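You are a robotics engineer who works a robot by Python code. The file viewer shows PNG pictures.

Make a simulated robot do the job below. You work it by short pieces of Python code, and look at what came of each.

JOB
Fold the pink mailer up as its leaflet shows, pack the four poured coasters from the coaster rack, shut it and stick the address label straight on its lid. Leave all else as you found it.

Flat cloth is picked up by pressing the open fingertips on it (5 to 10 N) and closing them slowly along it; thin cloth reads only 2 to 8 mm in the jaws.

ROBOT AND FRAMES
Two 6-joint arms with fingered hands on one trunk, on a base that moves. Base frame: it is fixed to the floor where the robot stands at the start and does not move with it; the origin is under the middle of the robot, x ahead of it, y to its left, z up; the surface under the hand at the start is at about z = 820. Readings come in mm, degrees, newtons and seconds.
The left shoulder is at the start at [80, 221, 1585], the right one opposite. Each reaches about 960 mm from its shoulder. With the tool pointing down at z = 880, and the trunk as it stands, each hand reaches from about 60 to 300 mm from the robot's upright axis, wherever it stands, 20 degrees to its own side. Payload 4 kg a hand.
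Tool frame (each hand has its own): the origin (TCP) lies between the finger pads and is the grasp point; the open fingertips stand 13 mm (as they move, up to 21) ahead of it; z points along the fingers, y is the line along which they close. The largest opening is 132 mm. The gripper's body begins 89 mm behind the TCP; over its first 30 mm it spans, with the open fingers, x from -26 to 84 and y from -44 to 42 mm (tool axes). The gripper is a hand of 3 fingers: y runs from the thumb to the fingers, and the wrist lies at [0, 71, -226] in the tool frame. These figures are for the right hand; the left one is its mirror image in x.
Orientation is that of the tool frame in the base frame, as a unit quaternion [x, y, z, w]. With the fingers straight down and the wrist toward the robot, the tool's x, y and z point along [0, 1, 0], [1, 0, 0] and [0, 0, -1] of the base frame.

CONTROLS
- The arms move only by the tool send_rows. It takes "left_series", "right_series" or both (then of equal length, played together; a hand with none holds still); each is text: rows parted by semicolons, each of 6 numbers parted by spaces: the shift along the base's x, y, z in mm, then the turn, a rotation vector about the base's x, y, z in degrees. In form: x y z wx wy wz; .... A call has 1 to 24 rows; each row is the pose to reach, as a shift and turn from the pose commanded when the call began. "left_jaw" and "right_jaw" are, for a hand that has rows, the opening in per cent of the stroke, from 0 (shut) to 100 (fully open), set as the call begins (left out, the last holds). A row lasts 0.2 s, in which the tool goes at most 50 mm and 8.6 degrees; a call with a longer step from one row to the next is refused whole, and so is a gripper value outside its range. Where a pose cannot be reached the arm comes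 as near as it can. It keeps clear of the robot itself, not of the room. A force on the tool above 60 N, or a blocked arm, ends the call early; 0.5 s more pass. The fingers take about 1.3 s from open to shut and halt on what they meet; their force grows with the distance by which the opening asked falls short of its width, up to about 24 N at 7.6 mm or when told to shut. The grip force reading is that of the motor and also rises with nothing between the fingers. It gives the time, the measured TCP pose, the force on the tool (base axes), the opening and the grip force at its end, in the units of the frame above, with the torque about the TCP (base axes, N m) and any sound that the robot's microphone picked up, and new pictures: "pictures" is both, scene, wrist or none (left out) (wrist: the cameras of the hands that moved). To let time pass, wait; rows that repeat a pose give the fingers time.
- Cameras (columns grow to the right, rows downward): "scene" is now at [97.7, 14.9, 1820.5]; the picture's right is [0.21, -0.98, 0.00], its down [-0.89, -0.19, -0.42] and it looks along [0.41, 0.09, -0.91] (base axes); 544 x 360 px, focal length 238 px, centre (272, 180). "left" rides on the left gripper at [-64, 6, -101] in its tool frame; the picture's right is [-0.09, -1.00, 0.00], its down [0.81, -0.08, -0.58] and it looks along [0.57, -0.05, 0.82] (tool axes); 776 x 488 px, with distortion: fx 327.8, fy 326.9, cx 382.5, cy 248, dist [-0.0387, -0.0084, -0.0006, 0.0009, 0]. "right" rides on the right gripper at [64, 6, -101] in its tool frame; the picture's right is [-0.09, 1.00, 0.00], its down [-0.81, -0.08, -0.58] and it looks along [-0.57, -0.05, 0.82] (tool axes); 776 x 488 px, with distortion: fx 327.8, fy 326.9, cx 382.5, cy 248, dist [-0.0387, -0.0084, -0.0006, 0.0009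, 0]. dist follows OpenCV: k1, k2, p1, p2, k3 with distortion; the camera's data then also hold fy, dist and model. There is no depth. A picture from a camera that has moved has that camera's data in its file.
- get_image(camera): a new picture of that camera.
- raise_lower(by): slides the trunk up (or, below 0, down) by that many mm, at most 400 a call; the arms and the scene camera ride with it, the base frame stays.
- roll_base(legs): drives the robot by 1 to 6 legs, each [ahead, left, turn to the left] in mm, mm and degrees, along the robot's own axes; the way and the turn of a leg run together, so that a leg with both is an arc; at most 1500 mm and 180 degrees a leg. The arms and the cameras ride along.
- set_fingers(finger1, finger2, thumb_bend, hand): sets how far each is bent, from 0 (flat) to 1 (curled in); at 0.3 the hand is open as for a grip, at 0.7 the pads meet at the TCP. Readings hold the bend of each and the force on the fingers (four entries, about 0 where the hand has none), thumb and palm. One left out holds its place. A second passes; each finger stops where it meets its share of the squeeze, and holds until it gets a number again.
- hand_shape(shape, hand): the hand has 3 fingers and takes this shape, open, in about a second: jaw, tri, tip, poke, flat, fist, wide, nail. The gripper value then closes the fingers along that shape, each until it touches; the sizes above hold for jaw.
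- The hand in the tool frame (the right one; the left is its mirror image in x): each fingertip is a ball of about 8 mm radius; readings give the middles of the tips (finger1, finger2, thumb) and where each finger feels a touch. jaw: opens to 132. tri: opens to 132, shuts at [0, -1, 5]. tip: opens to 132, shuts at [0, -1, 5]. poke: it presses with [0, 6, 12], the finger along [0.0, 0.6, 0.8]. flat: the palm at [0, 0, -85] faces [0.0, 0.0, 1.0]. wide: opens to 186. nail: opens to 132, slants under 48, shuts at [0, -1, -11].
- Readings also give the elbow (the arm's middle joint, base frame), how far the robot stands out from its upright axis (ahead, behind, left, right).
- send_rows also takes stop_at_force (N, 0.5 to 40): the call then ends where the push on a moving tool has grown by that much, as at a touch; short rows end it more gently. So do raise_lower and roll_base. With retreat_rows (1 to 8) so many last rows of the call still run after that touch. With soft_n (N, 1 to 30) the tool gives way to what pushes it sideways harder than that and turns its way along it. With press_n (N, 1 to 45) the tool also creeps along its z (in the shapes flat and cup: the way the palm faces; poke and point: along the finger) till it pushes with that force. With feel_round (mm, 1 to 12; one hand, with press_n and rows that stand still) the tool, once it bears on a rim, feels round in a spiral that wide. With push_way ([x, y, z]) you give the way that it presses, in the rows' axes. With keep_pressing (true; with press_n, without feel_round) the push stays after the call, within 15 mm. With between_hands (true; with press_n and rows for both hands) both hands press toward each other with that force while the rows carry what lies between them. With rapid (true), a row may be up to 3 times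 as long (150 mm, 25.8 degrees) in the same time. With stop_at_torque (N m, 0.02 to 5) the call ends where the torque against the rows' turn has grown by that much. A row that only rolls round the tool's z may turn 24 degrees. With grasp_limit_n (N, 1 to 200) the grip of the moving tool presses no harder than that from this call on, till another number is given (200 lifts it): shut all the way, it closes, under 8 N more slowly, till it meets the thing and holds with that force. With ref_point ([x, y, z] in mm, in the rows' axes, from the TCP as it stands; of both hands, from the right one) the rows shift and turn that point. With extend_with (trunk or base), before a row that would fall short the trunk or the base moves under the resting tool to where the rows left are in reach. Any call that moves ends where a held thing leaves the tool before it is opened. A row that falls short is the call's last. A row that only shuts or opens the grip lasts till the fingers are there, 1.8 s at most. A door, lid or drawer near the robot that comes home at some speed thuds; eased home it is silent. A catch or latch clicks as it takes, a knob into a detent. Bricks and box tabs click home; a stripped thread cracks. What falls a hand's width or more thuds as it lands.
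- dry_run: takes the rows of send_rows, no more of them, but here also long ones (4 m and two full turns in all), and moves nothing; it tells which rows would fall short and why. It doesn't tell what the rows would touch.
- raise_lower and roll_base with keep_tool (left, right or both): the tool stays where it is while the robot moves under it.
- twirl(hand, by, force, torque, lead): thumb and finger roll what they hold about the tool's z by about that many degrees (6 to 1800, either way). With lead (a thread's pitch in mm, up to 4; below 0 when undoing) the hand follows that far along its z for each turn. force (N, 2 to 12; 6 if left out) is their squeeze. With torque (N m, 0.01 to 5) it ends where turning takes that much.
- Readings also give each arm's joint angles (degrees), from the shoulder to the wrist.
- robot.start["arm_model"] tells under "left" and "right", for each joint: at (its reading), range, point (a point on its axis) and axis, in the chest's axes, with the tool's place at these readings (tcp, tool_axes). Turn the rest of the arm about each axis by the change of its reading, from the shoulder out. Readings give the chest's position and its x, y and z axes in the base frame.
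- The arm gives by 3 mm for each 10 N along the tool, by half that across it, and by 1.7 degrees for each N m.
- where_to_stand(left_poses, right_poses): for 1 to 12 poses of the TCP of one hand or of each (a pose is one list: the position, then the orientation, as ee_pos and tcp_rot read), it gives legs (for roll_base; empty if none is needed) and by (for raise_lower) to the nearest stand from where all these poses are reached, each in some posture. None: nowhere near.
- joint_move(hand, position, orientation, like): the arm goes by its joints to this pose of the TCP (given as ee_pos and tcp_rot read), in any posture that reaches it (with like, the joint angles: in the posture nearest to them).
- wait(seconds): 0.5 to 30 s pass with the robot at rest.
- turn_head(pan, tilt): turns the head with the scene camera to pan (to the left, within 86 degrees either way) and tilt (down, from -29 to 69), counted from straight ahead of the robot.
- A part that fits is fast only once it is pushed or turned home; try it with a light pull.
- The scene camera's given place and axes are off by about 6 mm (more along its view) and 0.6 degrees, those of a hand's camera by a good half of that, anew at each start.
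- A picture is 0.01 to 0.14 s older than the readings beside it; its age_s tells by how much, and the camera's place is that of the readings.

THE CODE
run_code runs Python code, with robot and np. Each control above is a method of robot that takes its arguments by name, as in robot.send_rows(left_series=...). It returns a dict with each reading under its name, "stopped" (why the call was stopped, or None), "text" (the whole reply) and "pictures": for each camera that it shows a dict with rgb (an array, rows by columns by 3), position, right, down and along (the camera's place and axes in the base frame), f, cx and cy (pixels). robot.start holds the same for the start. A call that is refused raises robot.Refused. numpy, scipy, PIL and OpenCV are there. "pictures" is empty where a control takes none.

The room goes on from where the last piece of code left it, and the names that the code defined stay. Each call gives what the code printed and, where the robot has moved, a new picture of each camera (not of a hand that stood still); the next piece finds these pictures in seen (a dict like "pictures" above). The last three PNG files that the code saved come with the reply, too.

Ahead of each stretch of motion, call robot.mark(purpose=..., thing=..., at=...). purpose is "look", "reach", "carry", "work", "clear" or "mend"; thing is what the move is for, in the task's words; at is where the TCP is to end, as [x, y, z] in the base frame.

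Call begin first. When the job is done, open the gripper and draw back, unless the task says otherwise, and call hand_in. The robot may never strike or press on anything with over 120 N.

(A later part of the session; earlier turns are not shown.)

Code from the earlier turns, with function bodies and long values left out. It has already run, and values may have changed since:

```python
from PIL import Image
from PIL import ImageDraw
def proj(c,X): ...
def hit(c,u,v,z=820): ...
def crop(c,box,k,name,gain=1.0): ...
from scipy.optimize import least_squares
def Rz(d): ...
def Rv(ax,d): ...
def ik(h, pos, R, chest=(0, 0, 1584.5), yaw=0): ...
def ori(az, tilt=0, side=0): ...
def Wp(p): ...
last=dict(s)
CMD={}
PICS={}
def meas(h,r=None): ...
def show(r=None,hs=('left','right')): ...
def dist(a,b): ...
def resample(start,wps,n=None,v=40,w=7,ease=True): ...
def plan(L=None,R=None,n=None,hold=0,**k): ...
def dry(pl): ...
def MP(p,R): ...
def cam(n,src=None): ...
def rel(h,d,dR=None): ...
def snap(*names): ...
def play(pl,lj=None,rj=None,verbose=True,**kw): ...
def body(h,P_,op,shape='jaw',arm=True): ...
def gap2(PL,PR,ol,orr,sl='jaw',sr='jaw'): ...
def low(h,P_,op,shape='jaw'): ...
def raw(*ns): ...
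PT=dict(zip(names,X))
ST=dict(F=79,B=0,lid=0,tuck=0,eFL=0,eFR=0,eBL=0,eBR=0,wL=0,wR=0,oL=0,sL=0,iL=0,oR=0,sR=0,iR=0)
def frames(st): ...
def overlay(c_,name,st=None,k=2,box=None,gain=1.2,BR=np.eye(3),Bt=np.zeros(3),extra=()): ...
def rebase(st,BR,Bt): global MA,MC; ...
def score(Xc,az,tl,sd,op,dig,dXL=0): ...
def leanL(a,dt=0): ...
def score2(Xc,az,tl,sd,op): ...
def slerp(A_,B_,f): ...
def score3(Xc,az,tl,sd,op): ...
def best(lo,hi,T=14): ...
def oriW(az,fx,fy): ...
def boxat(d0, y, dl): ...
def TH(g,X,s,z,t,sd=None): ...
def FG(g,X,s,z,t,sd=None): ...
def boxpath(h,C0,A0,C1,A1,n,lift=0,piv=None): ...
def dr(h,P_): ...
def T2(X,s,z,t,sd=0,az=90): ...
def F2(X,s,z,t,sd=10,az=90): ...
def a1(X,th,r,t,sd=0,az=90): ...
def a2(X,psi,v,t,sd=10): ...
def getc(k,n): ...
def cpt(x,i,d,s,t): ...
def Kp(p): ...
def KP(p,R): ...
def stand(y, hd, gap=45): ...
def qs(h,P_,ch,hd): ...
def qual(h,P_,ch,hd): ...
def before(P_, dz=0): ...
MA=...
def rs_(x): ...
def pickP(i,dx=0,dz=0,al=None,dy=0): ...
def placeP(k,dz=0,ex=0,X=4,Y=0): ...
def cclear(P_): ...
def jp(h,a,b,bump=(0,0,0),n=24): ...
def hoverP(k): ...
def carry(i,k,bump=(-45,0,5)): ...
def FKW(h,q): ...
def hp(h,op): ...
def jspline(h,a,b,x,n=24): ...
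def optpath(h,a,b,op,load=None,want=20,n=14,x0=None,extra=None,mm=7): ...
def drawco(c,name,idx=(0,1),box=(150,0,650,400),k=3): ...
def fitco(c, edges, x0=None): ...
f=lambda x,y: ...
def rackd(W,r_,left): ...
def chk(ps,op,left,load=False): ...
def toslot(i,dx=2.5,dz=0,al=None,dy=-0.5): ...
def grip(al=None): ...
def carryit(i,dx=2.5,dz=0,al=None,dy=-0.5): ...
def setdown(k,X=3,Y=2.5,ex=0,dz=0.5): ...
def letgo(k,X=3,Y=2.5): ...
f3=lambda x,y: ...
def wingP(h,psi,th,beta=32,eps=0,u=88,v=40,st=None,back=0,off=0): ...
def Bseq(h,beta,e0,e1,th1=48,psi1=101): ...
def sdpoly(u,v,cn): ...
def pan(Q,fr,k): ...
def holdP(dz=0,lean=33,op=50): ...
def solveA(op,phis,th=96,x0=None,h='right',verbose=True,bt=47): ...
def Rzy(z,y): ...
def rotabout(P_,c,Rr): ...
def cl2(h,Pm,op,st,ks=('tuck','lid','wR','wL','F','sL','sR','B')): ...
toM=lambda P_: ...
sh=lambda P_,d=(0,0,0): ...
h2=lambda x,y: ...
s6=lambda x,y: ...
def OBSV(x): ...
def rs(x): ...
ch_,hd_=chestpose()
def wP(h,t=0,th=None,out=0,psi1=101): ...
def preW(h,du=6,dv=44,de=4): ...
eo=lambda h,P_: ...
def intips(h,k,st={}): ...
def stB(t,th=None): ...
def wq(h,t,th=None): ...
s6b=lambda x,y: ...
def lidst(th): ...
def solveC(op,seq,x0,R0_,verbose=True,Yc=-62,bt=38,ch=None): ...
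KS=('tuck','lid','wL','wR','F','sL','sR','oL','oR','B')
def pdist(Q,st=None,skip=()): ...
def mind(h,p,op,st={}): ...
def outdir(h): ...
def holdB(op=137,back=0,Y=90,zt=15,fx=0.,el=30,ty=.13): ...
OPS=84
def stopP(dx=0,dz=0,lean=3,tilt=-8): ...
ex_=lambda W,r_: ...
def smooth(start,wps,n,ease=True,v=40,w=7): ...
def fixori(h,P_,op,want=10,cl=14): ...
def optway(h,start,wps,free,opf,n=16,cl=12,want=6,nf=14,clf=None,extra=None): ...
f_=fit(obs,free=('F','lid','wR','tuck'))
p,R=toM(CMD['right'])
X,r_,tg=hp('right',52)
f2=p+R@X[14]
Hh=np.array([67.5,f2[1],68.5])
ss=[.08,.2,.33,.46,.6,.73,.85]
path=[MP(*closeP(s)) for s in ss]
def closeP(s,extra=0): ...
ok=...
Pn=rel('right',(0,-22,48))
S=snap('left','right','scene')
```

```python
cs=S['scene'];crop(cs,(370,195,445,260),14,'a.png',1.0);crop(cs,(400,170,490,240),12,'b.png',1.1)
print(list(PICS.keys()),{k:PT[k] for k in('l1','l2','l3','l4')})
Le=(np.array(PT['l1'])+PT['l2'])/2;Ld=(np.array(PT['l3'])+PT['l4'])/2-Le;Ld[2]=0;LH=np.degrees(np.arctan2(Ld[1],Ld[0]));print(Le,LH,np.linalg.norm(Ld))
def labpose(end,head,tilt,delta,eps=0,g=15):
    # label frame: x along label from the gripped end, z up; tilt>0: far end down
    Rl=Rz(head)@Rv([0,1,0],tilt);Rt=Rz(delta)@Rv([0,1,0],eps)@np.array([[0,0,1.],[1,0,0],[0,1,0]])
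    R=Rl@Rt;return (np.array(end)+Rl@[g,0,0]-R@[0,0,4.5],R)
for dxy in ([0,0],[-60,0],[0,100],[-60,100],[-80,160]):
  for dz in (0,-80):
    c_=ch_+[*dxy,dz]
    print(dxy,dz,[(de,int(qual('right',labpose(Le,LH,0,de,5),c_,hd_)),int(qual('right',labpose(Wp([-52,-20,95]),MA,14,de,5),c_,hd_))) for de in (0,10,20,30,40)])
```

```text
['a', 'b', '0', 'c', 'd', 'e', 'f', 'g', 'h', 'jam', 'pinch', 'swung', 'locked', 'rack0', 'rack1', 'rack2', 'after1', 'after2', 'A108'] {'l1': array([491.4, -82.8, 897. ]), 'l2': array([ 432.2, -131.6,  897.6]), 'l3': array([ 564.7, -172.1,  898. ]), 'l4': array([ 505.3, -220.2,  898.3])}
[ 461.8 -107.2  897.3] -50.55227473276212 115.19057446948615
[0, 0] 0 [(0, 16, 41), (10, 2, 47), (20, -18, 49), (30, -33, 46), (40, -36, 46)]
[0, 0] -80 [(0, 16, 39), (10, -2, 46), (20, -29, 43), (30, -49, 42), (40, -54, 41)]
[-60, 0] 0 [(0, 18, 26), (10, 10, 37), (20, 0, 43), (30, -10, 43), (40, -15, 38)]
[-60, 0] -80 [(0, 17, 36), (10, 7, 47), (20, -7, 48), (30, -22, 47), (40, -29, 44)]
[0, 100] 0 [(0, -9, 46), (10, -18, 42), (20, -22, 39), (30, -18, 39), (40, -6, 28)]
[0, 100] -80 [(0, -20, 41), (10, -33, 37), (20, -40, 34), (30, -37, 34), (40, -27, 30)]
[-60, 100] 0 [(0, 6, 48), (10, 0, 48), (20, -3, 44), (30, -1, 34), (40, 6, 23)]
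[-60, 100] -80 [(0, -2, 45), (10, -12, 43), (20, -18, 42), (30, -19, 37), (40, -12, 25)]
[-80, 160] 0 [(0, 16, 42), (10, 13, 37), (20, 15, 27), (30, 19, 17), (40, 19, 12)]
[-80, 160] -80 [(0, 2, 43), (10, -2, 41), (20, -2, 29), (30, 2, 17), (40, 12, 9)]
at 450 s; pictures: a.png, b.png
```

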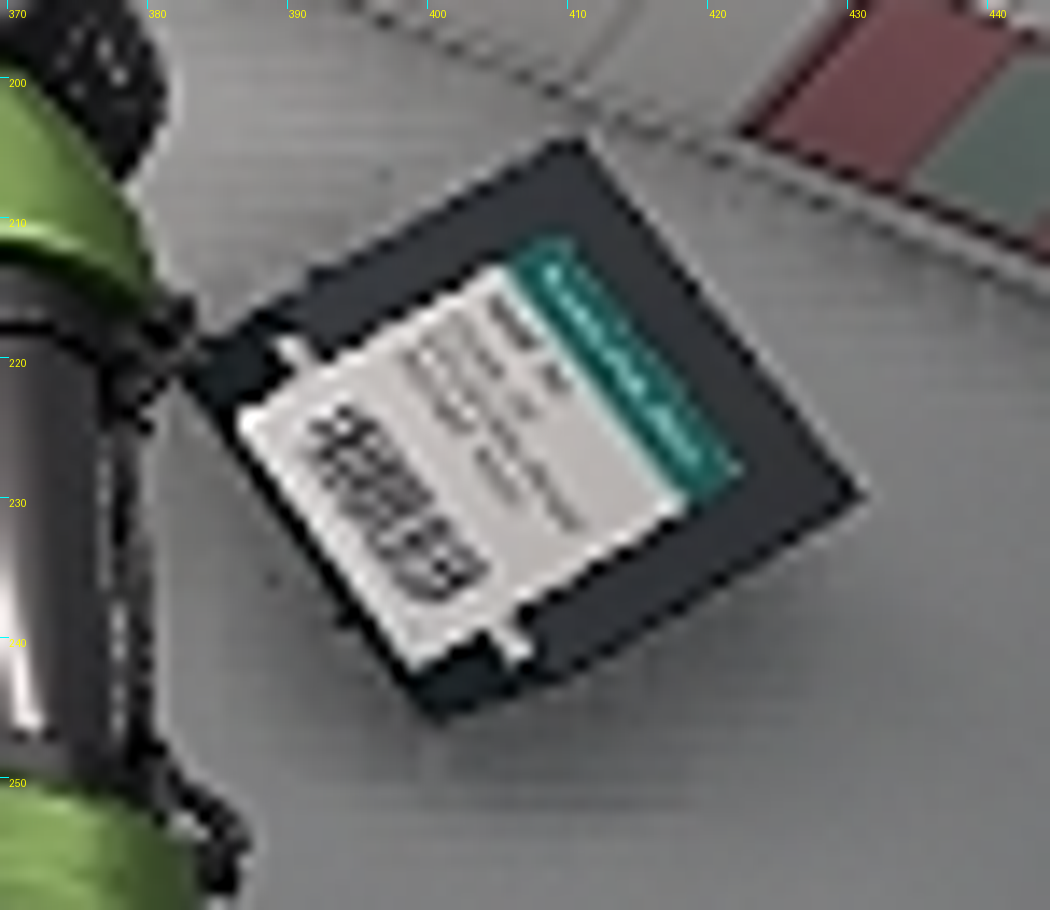

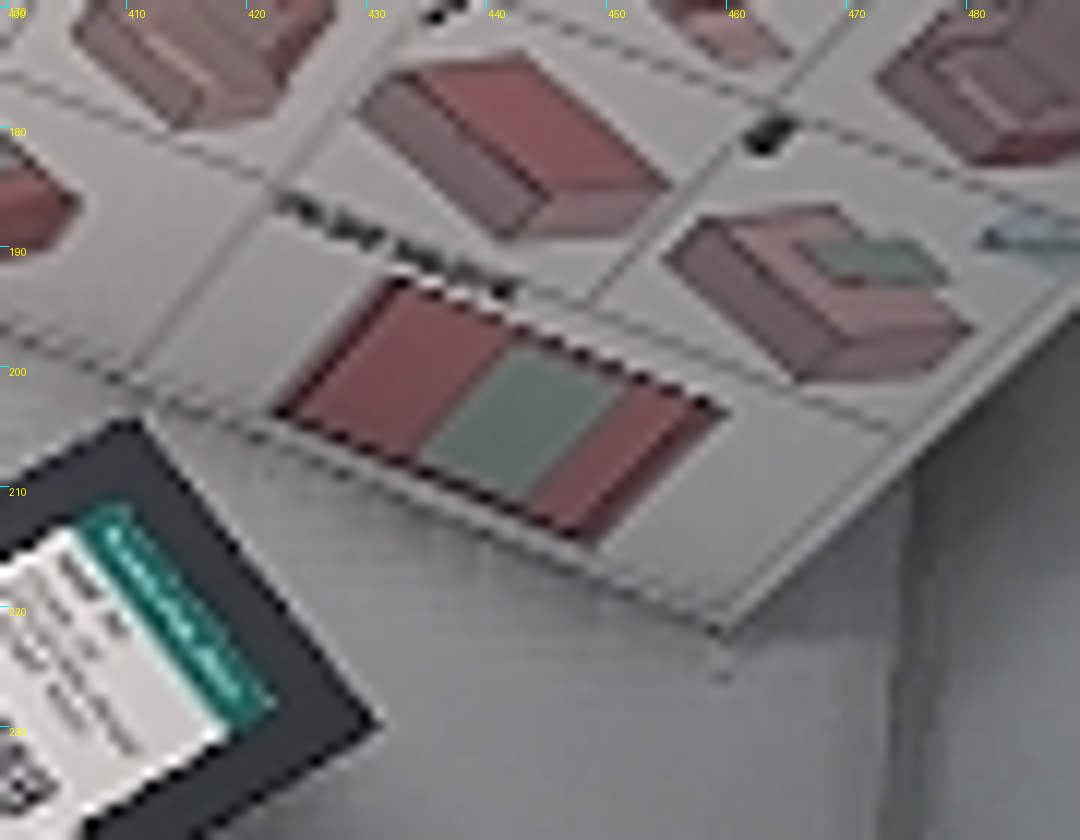

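```python
for eps in (0,10,20):
  for nm,P_ in (('pick',labpose(Le,LH,0,0,eps)),('back',labpose(Le-Rz(LH)@[45,0,0],LH,0,0,eps)),('up',labpose(Le+[-10,10,50],LH,0,0,eps)),('mid',labpose([470,100,970],-28,5,0,eps)),('hover',labpose(Wp([-55,-20,135]),MA,10,0,eps)),('place',labpose(Wp([-52,-20,95]),MA,14,0,eps))):
    print(eps,nm,[(q.round().tolist(),int(m)) for q,m in ik('right',P_[0],P_[1],ch_,hd_)],int(qual('right',P_,ch_,hd_)))
print(last['right_joint angles'])
```

```text
0 pick [([-0.0, -18.0, 0.0, 70.0, -71.0, -39.0, 105.0], 47), ([-0.0, -18.0, 0.0, 70.0, 109.0, 39.0, -75.0], 47)] 19
0 back [([-15.0, -21.0, 0.0, 72.0, -67.0, -49.0, 112.0], 44), ([-15.0, -21.0, 0.0, 72.0, 113.0, 49.0, -68.0], 44)] 36
0 up [([-4.0, -25.0, 0.0, 85.0, -62.0, -45.0, 95.0], 40), ([-4.0, -25.0, 0.0, 85.0, 118.0, 45.0, -85.0], 40)] 24
0 mid [([-48.0, -24.0, 0.0, 92.0, -49.0, -65.0, 97.0], 41), ([-48.0, -24.0, 0.0, 92.0, 131.0, 65.0, -83.0], 32)] 41
0 hover [([-67.0, -9.0, 0.0, 82.0, -42.0, -66.0, 89.0], 39), ([-67.0, -9.0, 0.0, 82.0, 138.0, 66.0, -91.0], 26)] 39
0 place [([-65.0, -7.0, 0.0, 74.0, -39.0, -61.0, 89.0], 41), ([-65.0, -7.0, 0.0, 74.0, 141.0, 61.0, -91.0], 23)] 39
10 pick [([4.0, -21.0, 0.0, 80.0, -47.0, -39.0, 79.0], 44), ([4.0, -21.0, 0.0, 80.0, 133.0, 39.0, -101.0], 31)] 14
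10 back [([-9.0, -25.0, 0.0, 82.0, -49.0, -47.0, 91.0], 41), ([-9.0, -25.0, 0.0, 82.0, 131.0, 47.0, -89.0], 33)] 31
10 up [([1.0, -27.0, 0.0, 94.0, -42.0, -47.0, 74.0], 38), ([1.0, -27.0, 0.0, 94.0, 138.0, 47.0, -106.0], 26)] 17
10 mid [([-43.0, -26.0, 0.0, 100.0, -36.0, -66.0, 83.0], 40), ([-43.0, -26.0, 0.0, 100.0, 144.0, 66.0, -97.0], 20)] 40
10 hover [([-63.0, -10.0, 0.0, 89.0, -30.0, -70.0, 78.0], 43), ([-63.0, -10.0, 0.0, 89.0, 150.0, 70.0, -102.0], 13)] 43
10 place [([-61.0, -8.0, 0.0, 82.0, -26.0, -66.0, 76.0], 46), ([-61.0, -8.0, 0.0, 82.0, 154.0, 66.0, -104.0], 10)] 41
20 pick [([9.0, -22.0, 0.0, 88.0, -28.0, -46.0, 58.0], 43), ([9.0, -22.0, 0.0, 88.0, 152.0, 46.0, -122.0], 11)] 7
20 back [([-2.0, -27.0, 0.0, 90.0, -31.0, -49.0, 70.0], 39), ([-2.0, -27.0, 0.0, 90.0, 149.0, 49.0, -110.0], 15)] 21
20 up [([6.0, -27.0, 0.0, 100.0, -26.0, -54.0, 56.0], 38), ([6.0, -27.0, 0.0, 100.0, 154.0, 54.0, -124.0], 9)] 9
20 mid [([-36.0, -26.0, 0.0, 106.0, -24.0, -70.0, 70.0], 39), ([-36.0, -26.0, 0.0, 106.0, 156.0, 70.0, -110.0], 7)] 39
20 hover [([-58.0, -10.0, 0.0, 94.0, -18.0, -76.0, 68.0], 38), ([-58.0, -10.0, 0.0, 94.0, 162.0, 76.0, -112.0], 2)] 38
20 place [([-56.0, -8.0, 0.0, 87.0, -15.0, -72.0, 66.0], 42), ([-56.0, -8.0, 0.0, 87.0, 165.0, 72.0, -114.0], -1)] 39
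[0.3, -3.9, 0.0, 80.8, 51.7, -111.2, -8.2]
at 450 s; pictures: none, as the robot has not moved
```

```python
FR=frames(ST);KS=('lid','F','sL','sR','oL','oR','B')
def prd(W,r_):
    Q=(W-Le)@Rz(LH);e=np.maximum(0,np.abs(Q-[30+62,0,-37])-[62,60,38]);e2=np.maximum(0,np.abs(Q-[57,0,0])-[57,38,1])
    return (np.linalg.norm(e,axis=1)-r_).min(),(np.linalg.norm(e2,axis=1)-r_).min()
EPS=2
PREL=labpose(Le-Rz(LH)@[42,0,0]+[0,0,3],LH,0,0,EPS+3)
PICK=labpose(Le,LH,0,0,EPS)
print(low('right',PREL,20,'wide'),low('right',PICK,20,'wide'),prd(*body('right',PICK,20,'wide',False)[:2]))
LHOV=MP(np.array([80,-14,128.]),ori(90,-3,-6))
a=CMD['right'];b=labpose(Le-Rz(LH)@[62,0,0]+[0,0,26],LH,0,6,14)
ex_=lambda W,r_:max(0,20-min(prd(W,r_)))*.8
xr=optpath('right',a,b,30,want=18,mm=5,extra=ex_)
Rs_=jspline('right',a,b,xr,24)[0]+resample(b,[PREL],n=4)
print(xr,[mind('right',p,40) for p in Rs_[:12]],[int(low('right',p,24,'wide')[0]) for p in Rs_],[int(min(prd(*body('right',p,24,'wide',False)[:2]))) for p in Rs_],[int(qual('right',p,ch_,hd_)) for p in Rs_]);print(np.array([p[0] for p in Rs_[::3]]),np.array([dist(a,b) for a,b in zip([a]+Rs_,Rs_)]).max(0))
Ls=resample(CMD['left'],[rel('left',(8,0,22)),LHOV],n=12)+[LHOV]*16
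print([mind('left',p,84) for p in Ls[:12]],[gap2(p,q,84,30)[0] for p,q in zip(Ls[::2],Rs_[::2])])
dry({'left':Ls,'right':Rs_});
```

```text
(np.float64(20.6), 't_mid') (np.float64(15.0), 't_mid') (np.float64(8.162785850857077), np.float64(8.971585137992406))
[-4.5 -9.3 22.5  7.8  1.3 -6.5  5.   0.7  1.8  0.4 -3.6 -1.9] ['', '', '', '', '', '', '', '', '', '', '', ''] [108, 106, 106, 105, 103, 101, 99, 96, 94, 91, 88, 85, 82, 80, 77, 76, 73, 68, 65, 61, 58, 55, 53, 51, 44, 35, 25, 19] [189, 197, 206, 214, 221, 220, 212, 204, 196, 186, 175, 164, 151, 139, 127, 115, 103, 92, 82, 73, 66, 60, 53, 44, 39, 33, 28, 25] [5, 7, 9, 12, 14, 17, 19, 20, 22, 24, 27, 30, 32, 35, 36, 35, 34, 34, 34, 34, 34, 34, 33, 30, 32, 33, 33, 33]
[[480.6 238.2 948.9]
 [480.6 202.3 943.4]
 [476.3 166.  940.3]
 [467.9 129.5 935.2]
 [458.8  90.8 929.4]
 [451.6  49.3 925.2]
 [445.3   4.8 923.3]
 [436.7 -40.6 923.5]
 [431.4 -70.9 919.6]
 [441.8 -82.9 900.7]] [15.5  5. ]
[(1.2, 'B', 't_dist'), (3.6, 'B', 't_dist'), (7.3, 'B', 't_dist'), (11.2, 'B', 'f_dist'), (12.2, 'B', 'f_dist'), (15.2, 'B', 'f_dist'), (19.5, 'B', 'f_dist'), (24.5, 'B', 'f_dist'), '', '', '', ''] [81, 92, 105, 118, 135, 156, 165, 176, 188, 202, 219, 237, 246, 246]
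every row is in reach
left fingertips at the last pose, as now bent (base frame): [[627.0, 347.0, 944.0], [603.0, 350.0, 942.0], [603.0, 249.0, 949.0]]
right fingertips at the last pose, as now bent (base frame): [[457.0, -79.0, 935.0], [439.0, -95.0, 934.0], [443.0, -81.0, 866.0]]
at 450 s; pictures: scene
```

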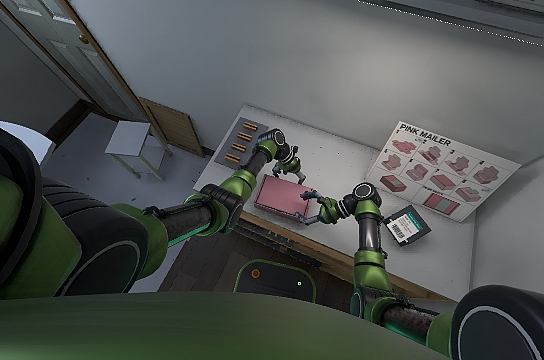

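```python
Rs_=jspline('right',a,b,xr,19)[0]+resample(b,[PREL],n=4,ease=False)+[PREL]
Ls=resample(CMD['left'],[rel('left',(9,0,16)),LHOV],n=10)+[LHOV]*14
robot.mark(purpose='reach',thing='address label',at=PICK[0].tolist())
r=play({'left':Ls,'right':Rs_},rj=11,pictures='both')
S=snap('left','right','scene')
def drawlab(c,name,end,head,tilt=0,k=2,box=(0,0,776,488),roll=0):
    im=Image.fromarray(np.clip(c['rgb']*1.2,0,255).astype(np.uint8)).crop(box);im=im.resize((im.width*k,im.height*k),Image.BICUBIC);d=ImageDraw.Draw(im,'RGBA')
    Rl=Rz(head)@Rv([0,1,0],tilt)@Rv([1,0,0],roll);pg=np.array([end+Rl@x for x in np.array([[0,38,0],[114,38,0],[114,-38,0],[0,-38,0.]])])
    pts=np.concatenate([a+(b-a)*np.linspace(0,1,8)[:,None] for a,b in zip(pg,np.roll(pg,-1,0))]);uv=(proj(c,pts)-box[:2]+.5)*k
    d.line([tuple(u) for u in uv],fill=(0,255,0,170))
    for u in range(-(-box[0]//20)*20,box[2],20): d.line([((u-box[0]+.5)*k,0),((u-box[0]+.5)*k,8)],fill=(0,255,255));d.text(((u-box[0]+.5)*k+2,8),str(u),fill=(255,255,0))
    for v in range(-(-box[1]//20)*20,box[3],20): d.line([(0,(v-box[1]+.5)*k),(8,(v-box[1]+.5)*k)],fill=(0,255,255));d.text((9,(v-box[1]+.5)*k),str(v),fill=(255,255,0))
    im.save(name)
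drawlab(S['right'],'a.png',Le,LH,k=4,box=(220,0,560,280));overlay(S['left'],'b.png',k=2)
```

```text
t 455.1 stopped: None
  left W [608.8 300.2 953.1] M [ 80.  -13.7 130.8] err [0.1 0.3 2.8] 0.2deg F [-0.4 -0.   0.2] open 82.9 grip 0.0 [0.0, 0.1, 0.0, 0.0, 0.0, 0.1]
     tipsM [array([ 93. ,  34.6, 123.7]), array([ 68.4,  34.2, 121.6]), array([ 79.8, -65.9, 130.2])] q [-15.  10.   0.  79.  43. -79.  92.]
  right W [442.3 -81.1 900. ] M [ -44.7 -410.6   77.7] err [ 0.5  1.8 -0.7] 0.2deg F [-0.4  0.4  0.3] open 20.5 grip 0.1 [0.0, 0.1, 0.0, 0.1, 0.1, 0.0]
     tipsM [array([ -32.3, -406.5,   95.8]), array([ -48.1, -423.6,   95.8]), array([ -43.2, -412.1,   59.1])] q [-11. -24.   0.  78. -58. -47. 101.]
   ["left joints allow a turn about the tool's z of: [80.0, -60.0]", "right joints allow a turn about the tool's z of: [30.0, -120.0]"]
at 455 s; pictures: scene, right, left, a.png, b.png
```

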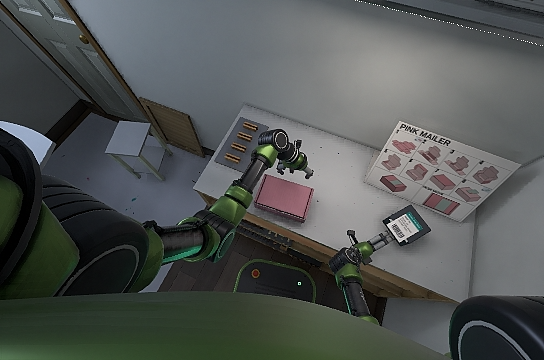

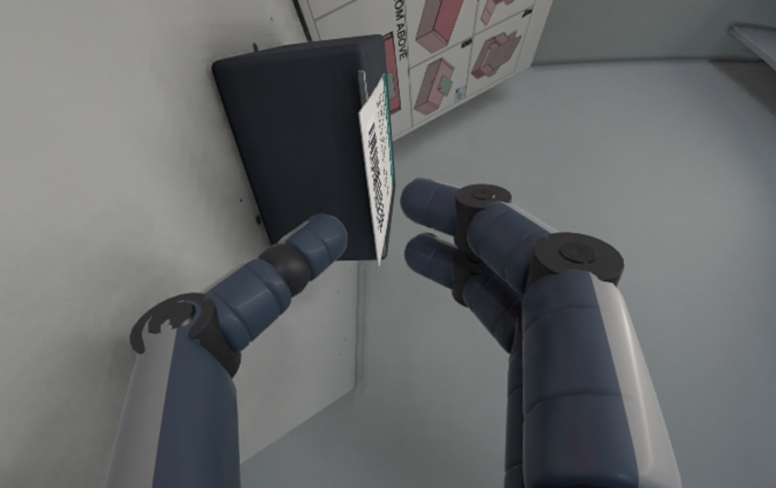

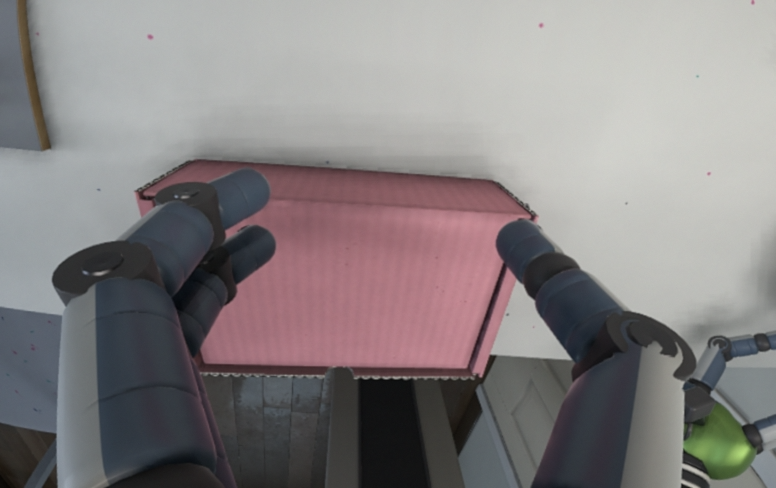

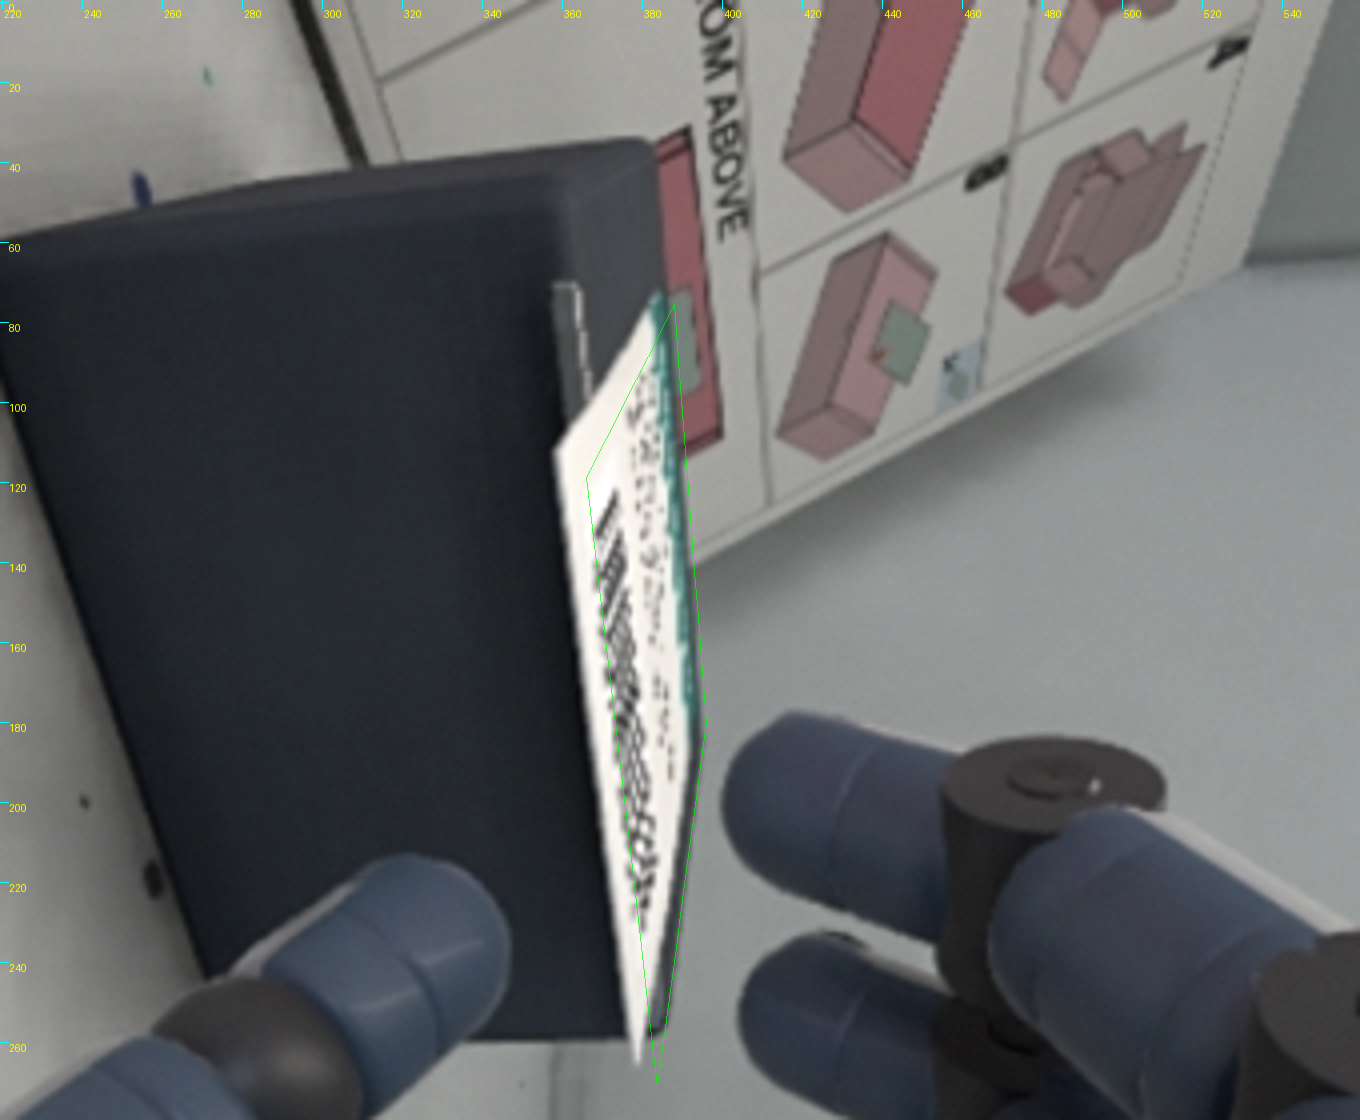

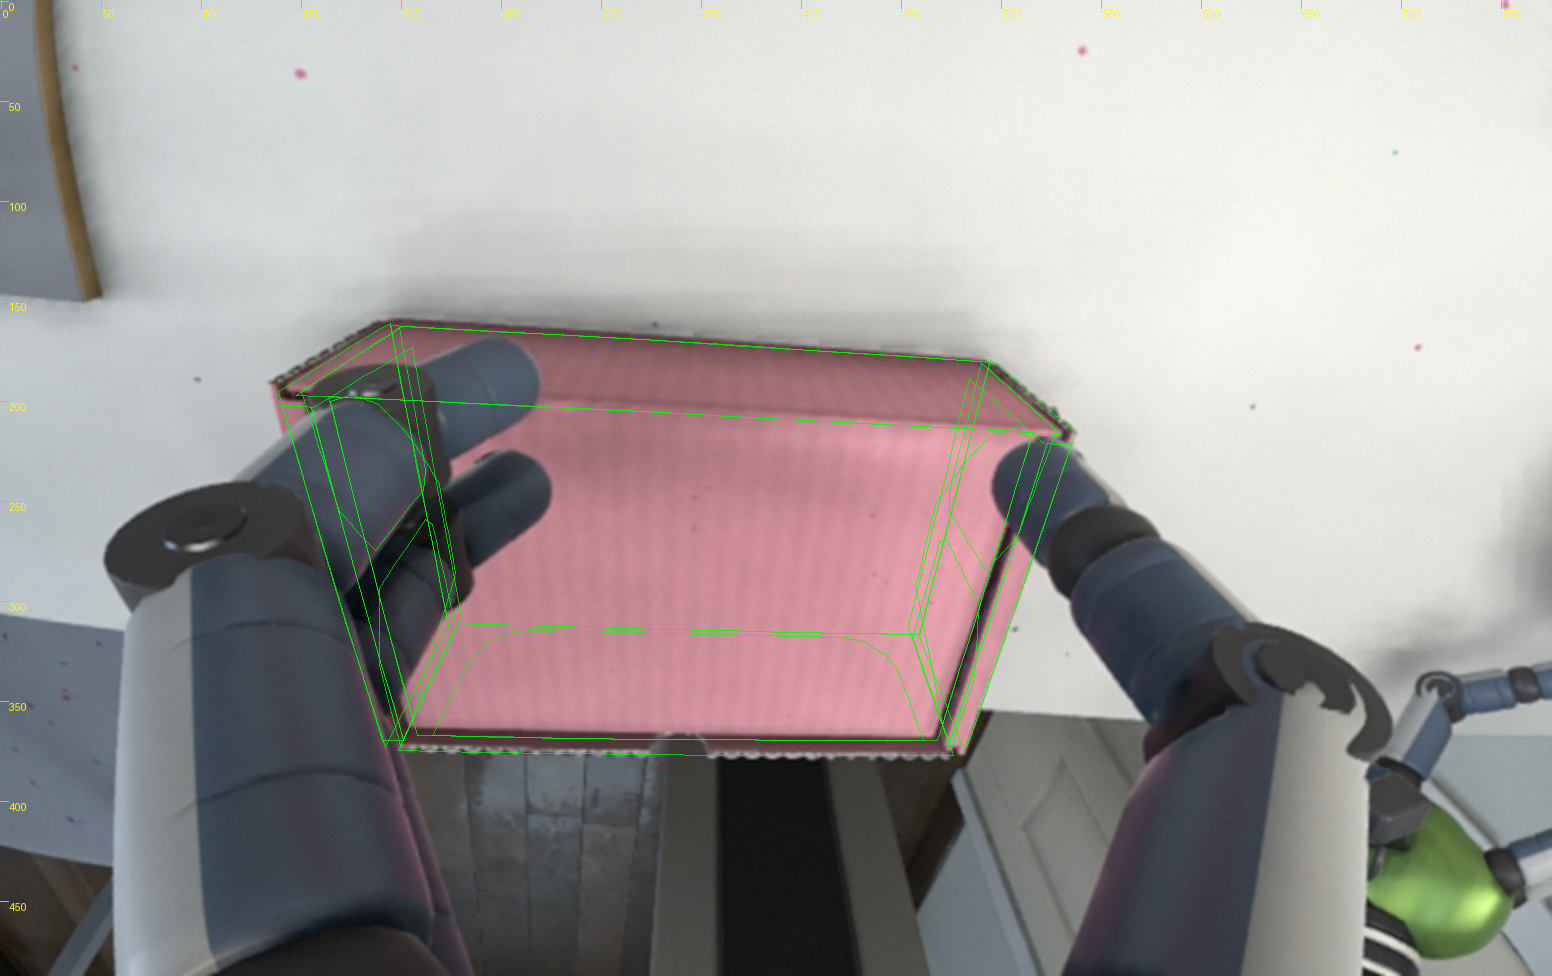

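```python
cr=S['right'];f4=lambda x,y:np.array([220+x/4-.5,y/4-.5]);f14=lambda x,y:np.array([370+x/14-.5,195+y/14-.5])
ob=[(cr,(0,38),f4(554,446)),(cr,(0,-38),f4(637,1064)),(cr,(114,38),f4(657,291)),(cr,(114,-38),f4(700,735)),(cs,(0,38),f14(236,415)),(cs,(0,-38),f14(415,672)),(cs,(114,38),f14(560,233)),(cs,(114,-38),f14(745,470))]
def rs(x): return np.concatenate([(proj(c_,x[:3]+Rz(x[3])@[a,b,0])-px)/(1 if c_['f']>300 else .8) for c_,(a,b),px in ob])
so=least_squares(rs,np.r_[Le,LH]);print(so.x,so.fun.round(1))
Le2,LH2=so.x[:3],so.x[3]
# printer front face from its corners
print((np.array([hit(cr,213,66,822.3),hit(cr,272,243,822.3)])-Le2)@Rz(LH2))
print(((meas('right')[0]-Le2)@Rz(LH2)))
```

```text
[ 464.9 -106.9  894.5  -51.8] [ 1.2 -0.2 -0.4  0.6  0.6  2.8 -1.9 -3.6 -1.  -0.5 -1.4 -1.  -0.6  0.2 -1.   0.4]
[[ 31.1  58.  -72.2]
 [ 32.8 -43.1 -72.2]]
[-34.3  -1.8   5.5]
at 455 s; pictures: none, as the robot has not moved
```

```python
Le,LH=Le2,LH2
PICK=labpose(Le+[-.3,-1,1.0],LH,0,0,1,g=14)
mid_=labpose(Le+[-.3,-1,1.5]-Rz(LH)@[24,0,0],LH,0,0,2,g=14)
r=play(plan(R=[mid_,PICK],n=6,hold=1),pictures='wrist')
p,R=meas('right');print((np.array([p+R@np.array(t) for t in last['right_fingertips']])-Le)@Rz(LH))
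drawlab(cam('right',r['pictures']),'a.png',Le,LH,k=4,box=(220,0,560,330))
if not r['stopped']:
    r=play({'right':[CMD['right']]},rj=0,grasp_limit_n=16,pictures='wrist');print(r['right_touch'],r['right_fingertips'])
    drawlab(cam('right',r['pictures']),'b.png',Le,LH,k=4,box=(220,0,560,330))
```

```text
t 457.0 stopped: None
  right W [ 471.4 -113.6  894.7] M [ -12.3 -439.8   72.4] err [ 0.9  1.8 -0.9] 0.2deg F [-0.3 -0.2 -0.4] open 20.5 grip 0.0 [0.1, 0.0, 0.0, 0.0, 0.0, 0.0]
     tipsM [array([  -0.8, -435. ,   91. ]), array([ -16.9, -451.9,   90.9]), array([  -9.8, -442.3,   54. ])] q [ -1. -18.   0.  70. -69. -40. 104.]
   ["right joints allow a turn about the tool's z of: [20.0, -90.0]"]
[[ 13.8  12.5  18.7]
 [ 14.6 -10.8  18.7]
 [ 12.7   1.  -18.2]]
t 458.4 stopped: None
  right W [ 471.5 -113.6  894.8] M [ -12.2 -439.8   72.5] err [ 1.   1.8 -0.8] 0.1deg F [ 0.4 -0.4  0.7] open 0.1 grip 15.9 [3.4, 4.5, 0.0, 0.1, 1.3, 0.0]
     tipsM [array([   0.9, -434.7,   78.7]), array([ -15.7, -452.8,   79.2]), array([  -9.9, -442.9,   66.3])] q [ -1. -18.   0.  70. -69. -40. 104.]
   ["right joints allow a turn about the tool's z of: [20.0, -90.0]"]
[[10.9, 1.4, 4.2], [-12.0, 0.5, 5.1], [0.3, 1.1, 4.0]] [[12.9, 6.3, 5.4], [-11.6, 6.8, 6.7], [-0.6, -6.1, 3.9]]
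at 458 s; pictures: scene, right, a.png, b.png
```

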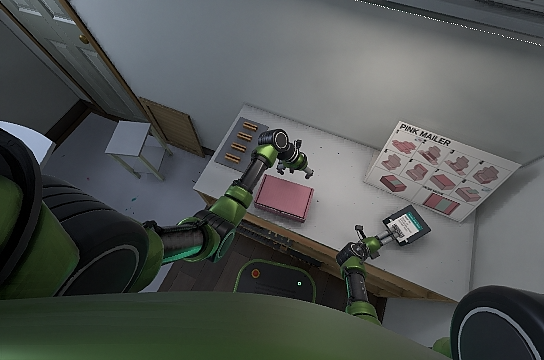

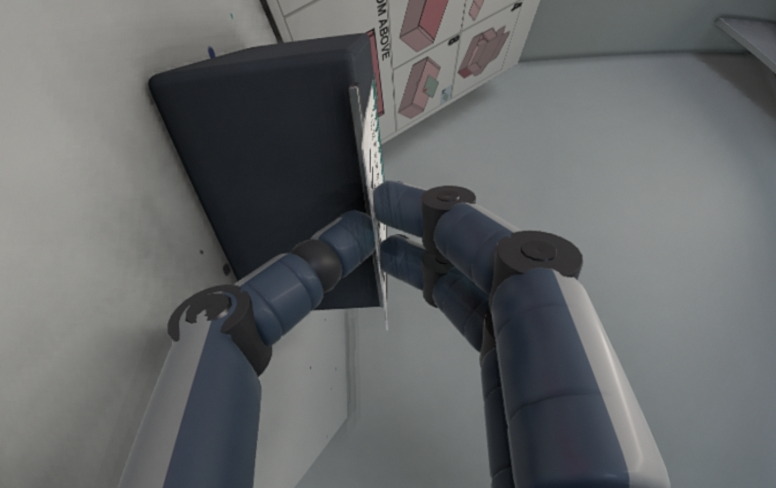

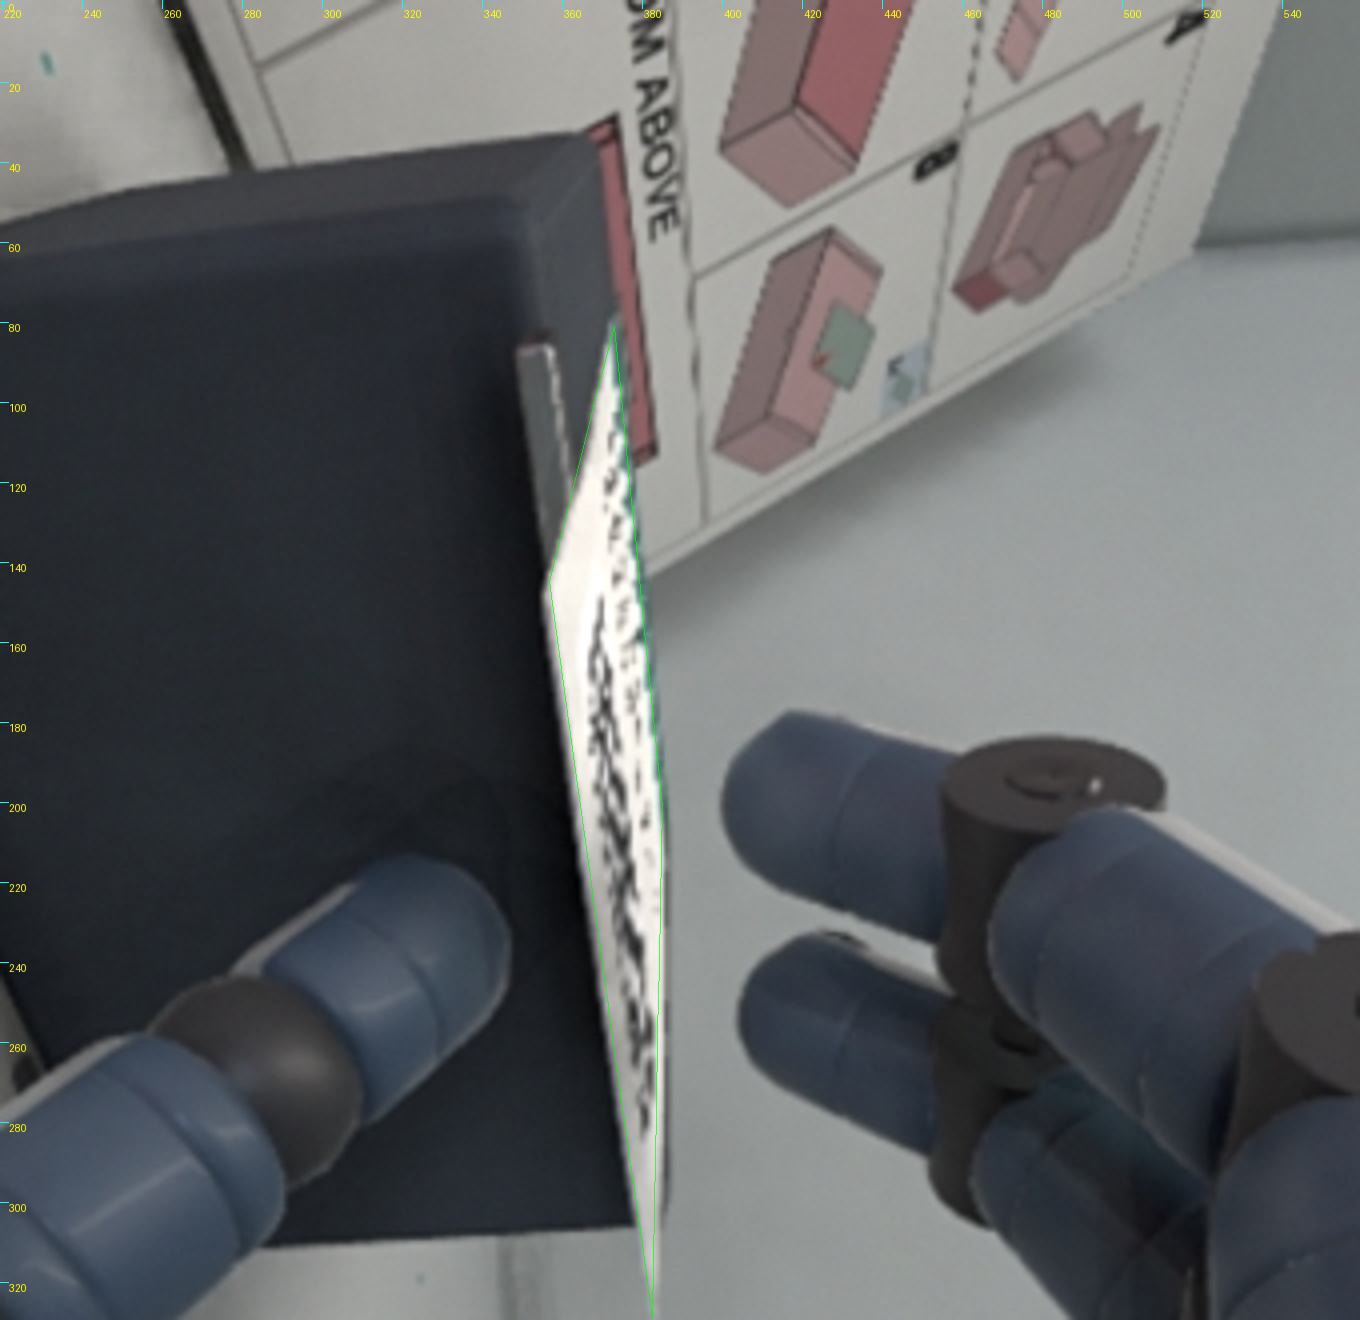

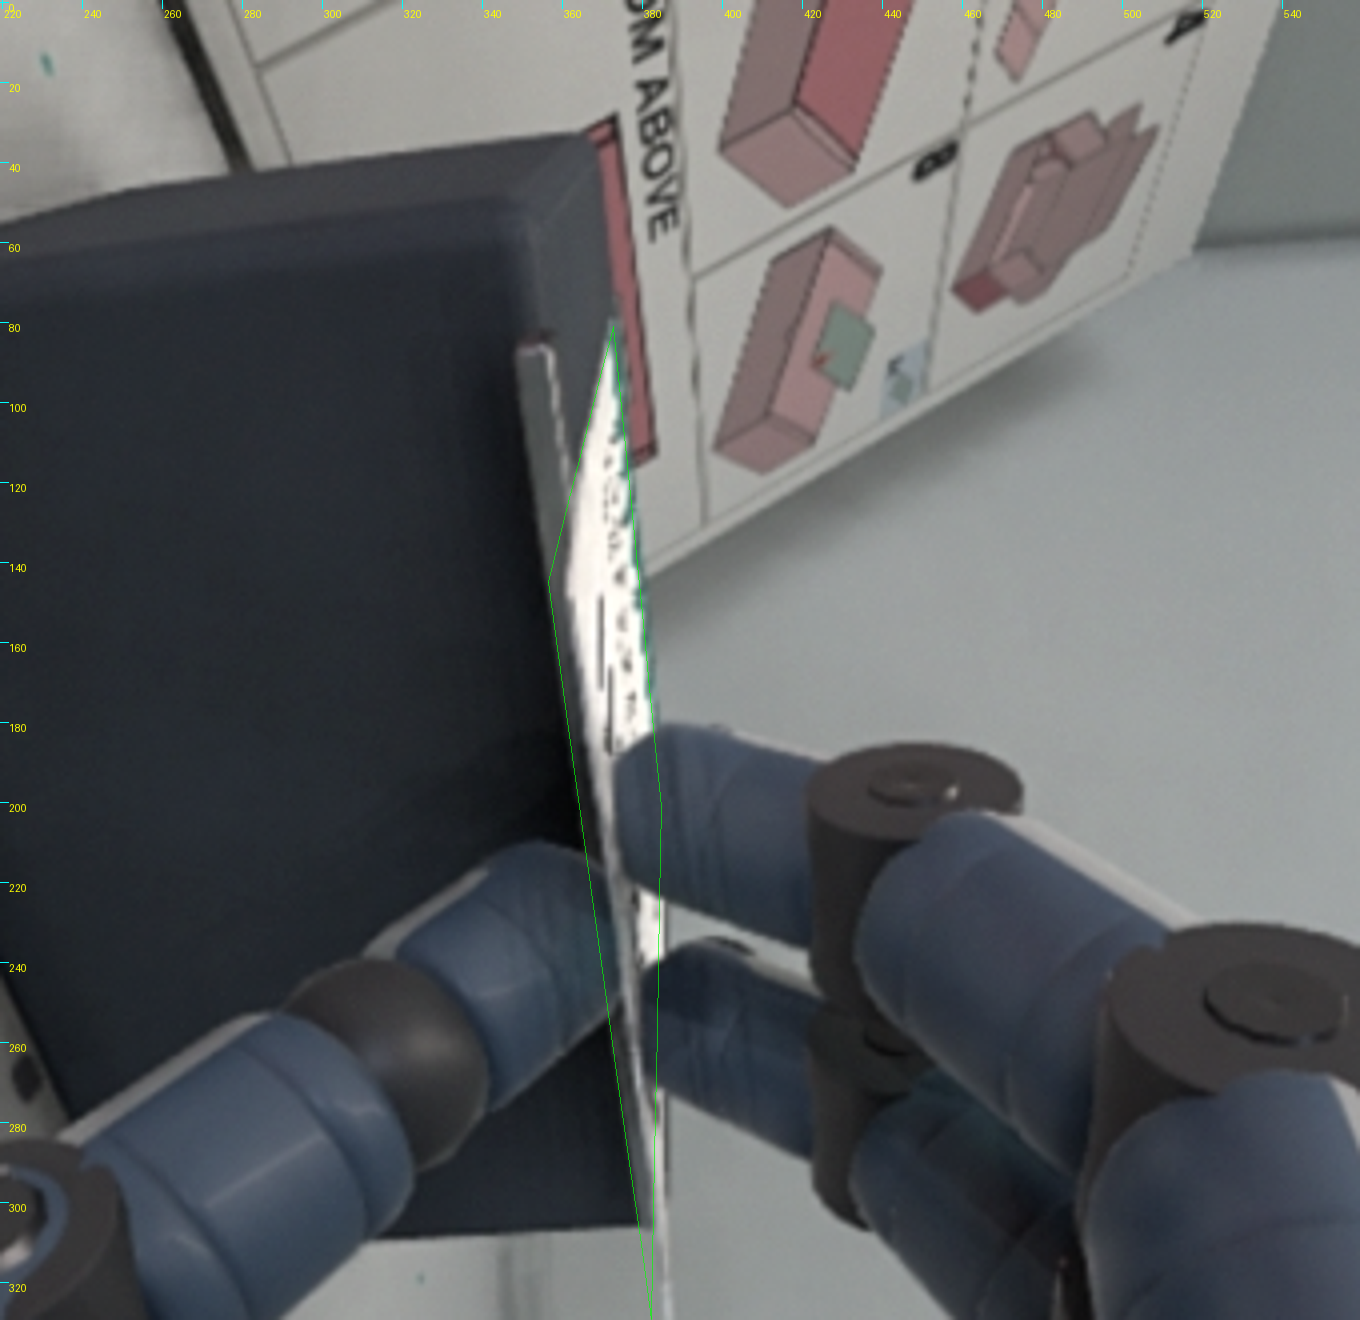

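```python
robot.mark(purpose='carry',thing='address label',at=labpose(Wp([-52,-20,95]),MA,14,0,1)[0].tolist())
p,R=CMD['right']
r=play({'right':[(p+Rz(LH)@[0,0,z],R) for z in (3,7,12,17)]},stop_at_force=6,pictures='both');print(r['right_touch'],r['right_fingertips'])
drawlab(cam('right',r['pictures']),'a.png',Le,LH,k=4,box=(220,0,560,350))
```

```text
t 459.7 stopped: None
  right W [ 470.7 -112.8  913.5] M [ -13.  -439.1   91.2] err [0.2 2.6 0.9] 0.2deg F [ 0.9 -0.6  0.5] open 0.1 grip 15.9 [7.0, 7.5, 0.0, 0.0, 14.1, 0.0]
     tipsM [array([   0. , -434. ,   97.4]), array([ -18. , -450.9,   97.5]), array([ -11.1, -441.3,   86.8])] q [ -1. -20.   0.  75. -65. -41.  99.]
   ["right joints allow a turn about the tool's z of: [30.0, -110.0]"]
[[10.7, 1.4, 3.6], [-10.6, 1.3, 5.2], [0.5, 1.3, 4.2]] [[12.9, 6.3, 5.4], [-11.8, 6.4, 4.8], [-0.2, -4.3, 3.0]]
at 460 s; pictures: scene, right, a.png
```

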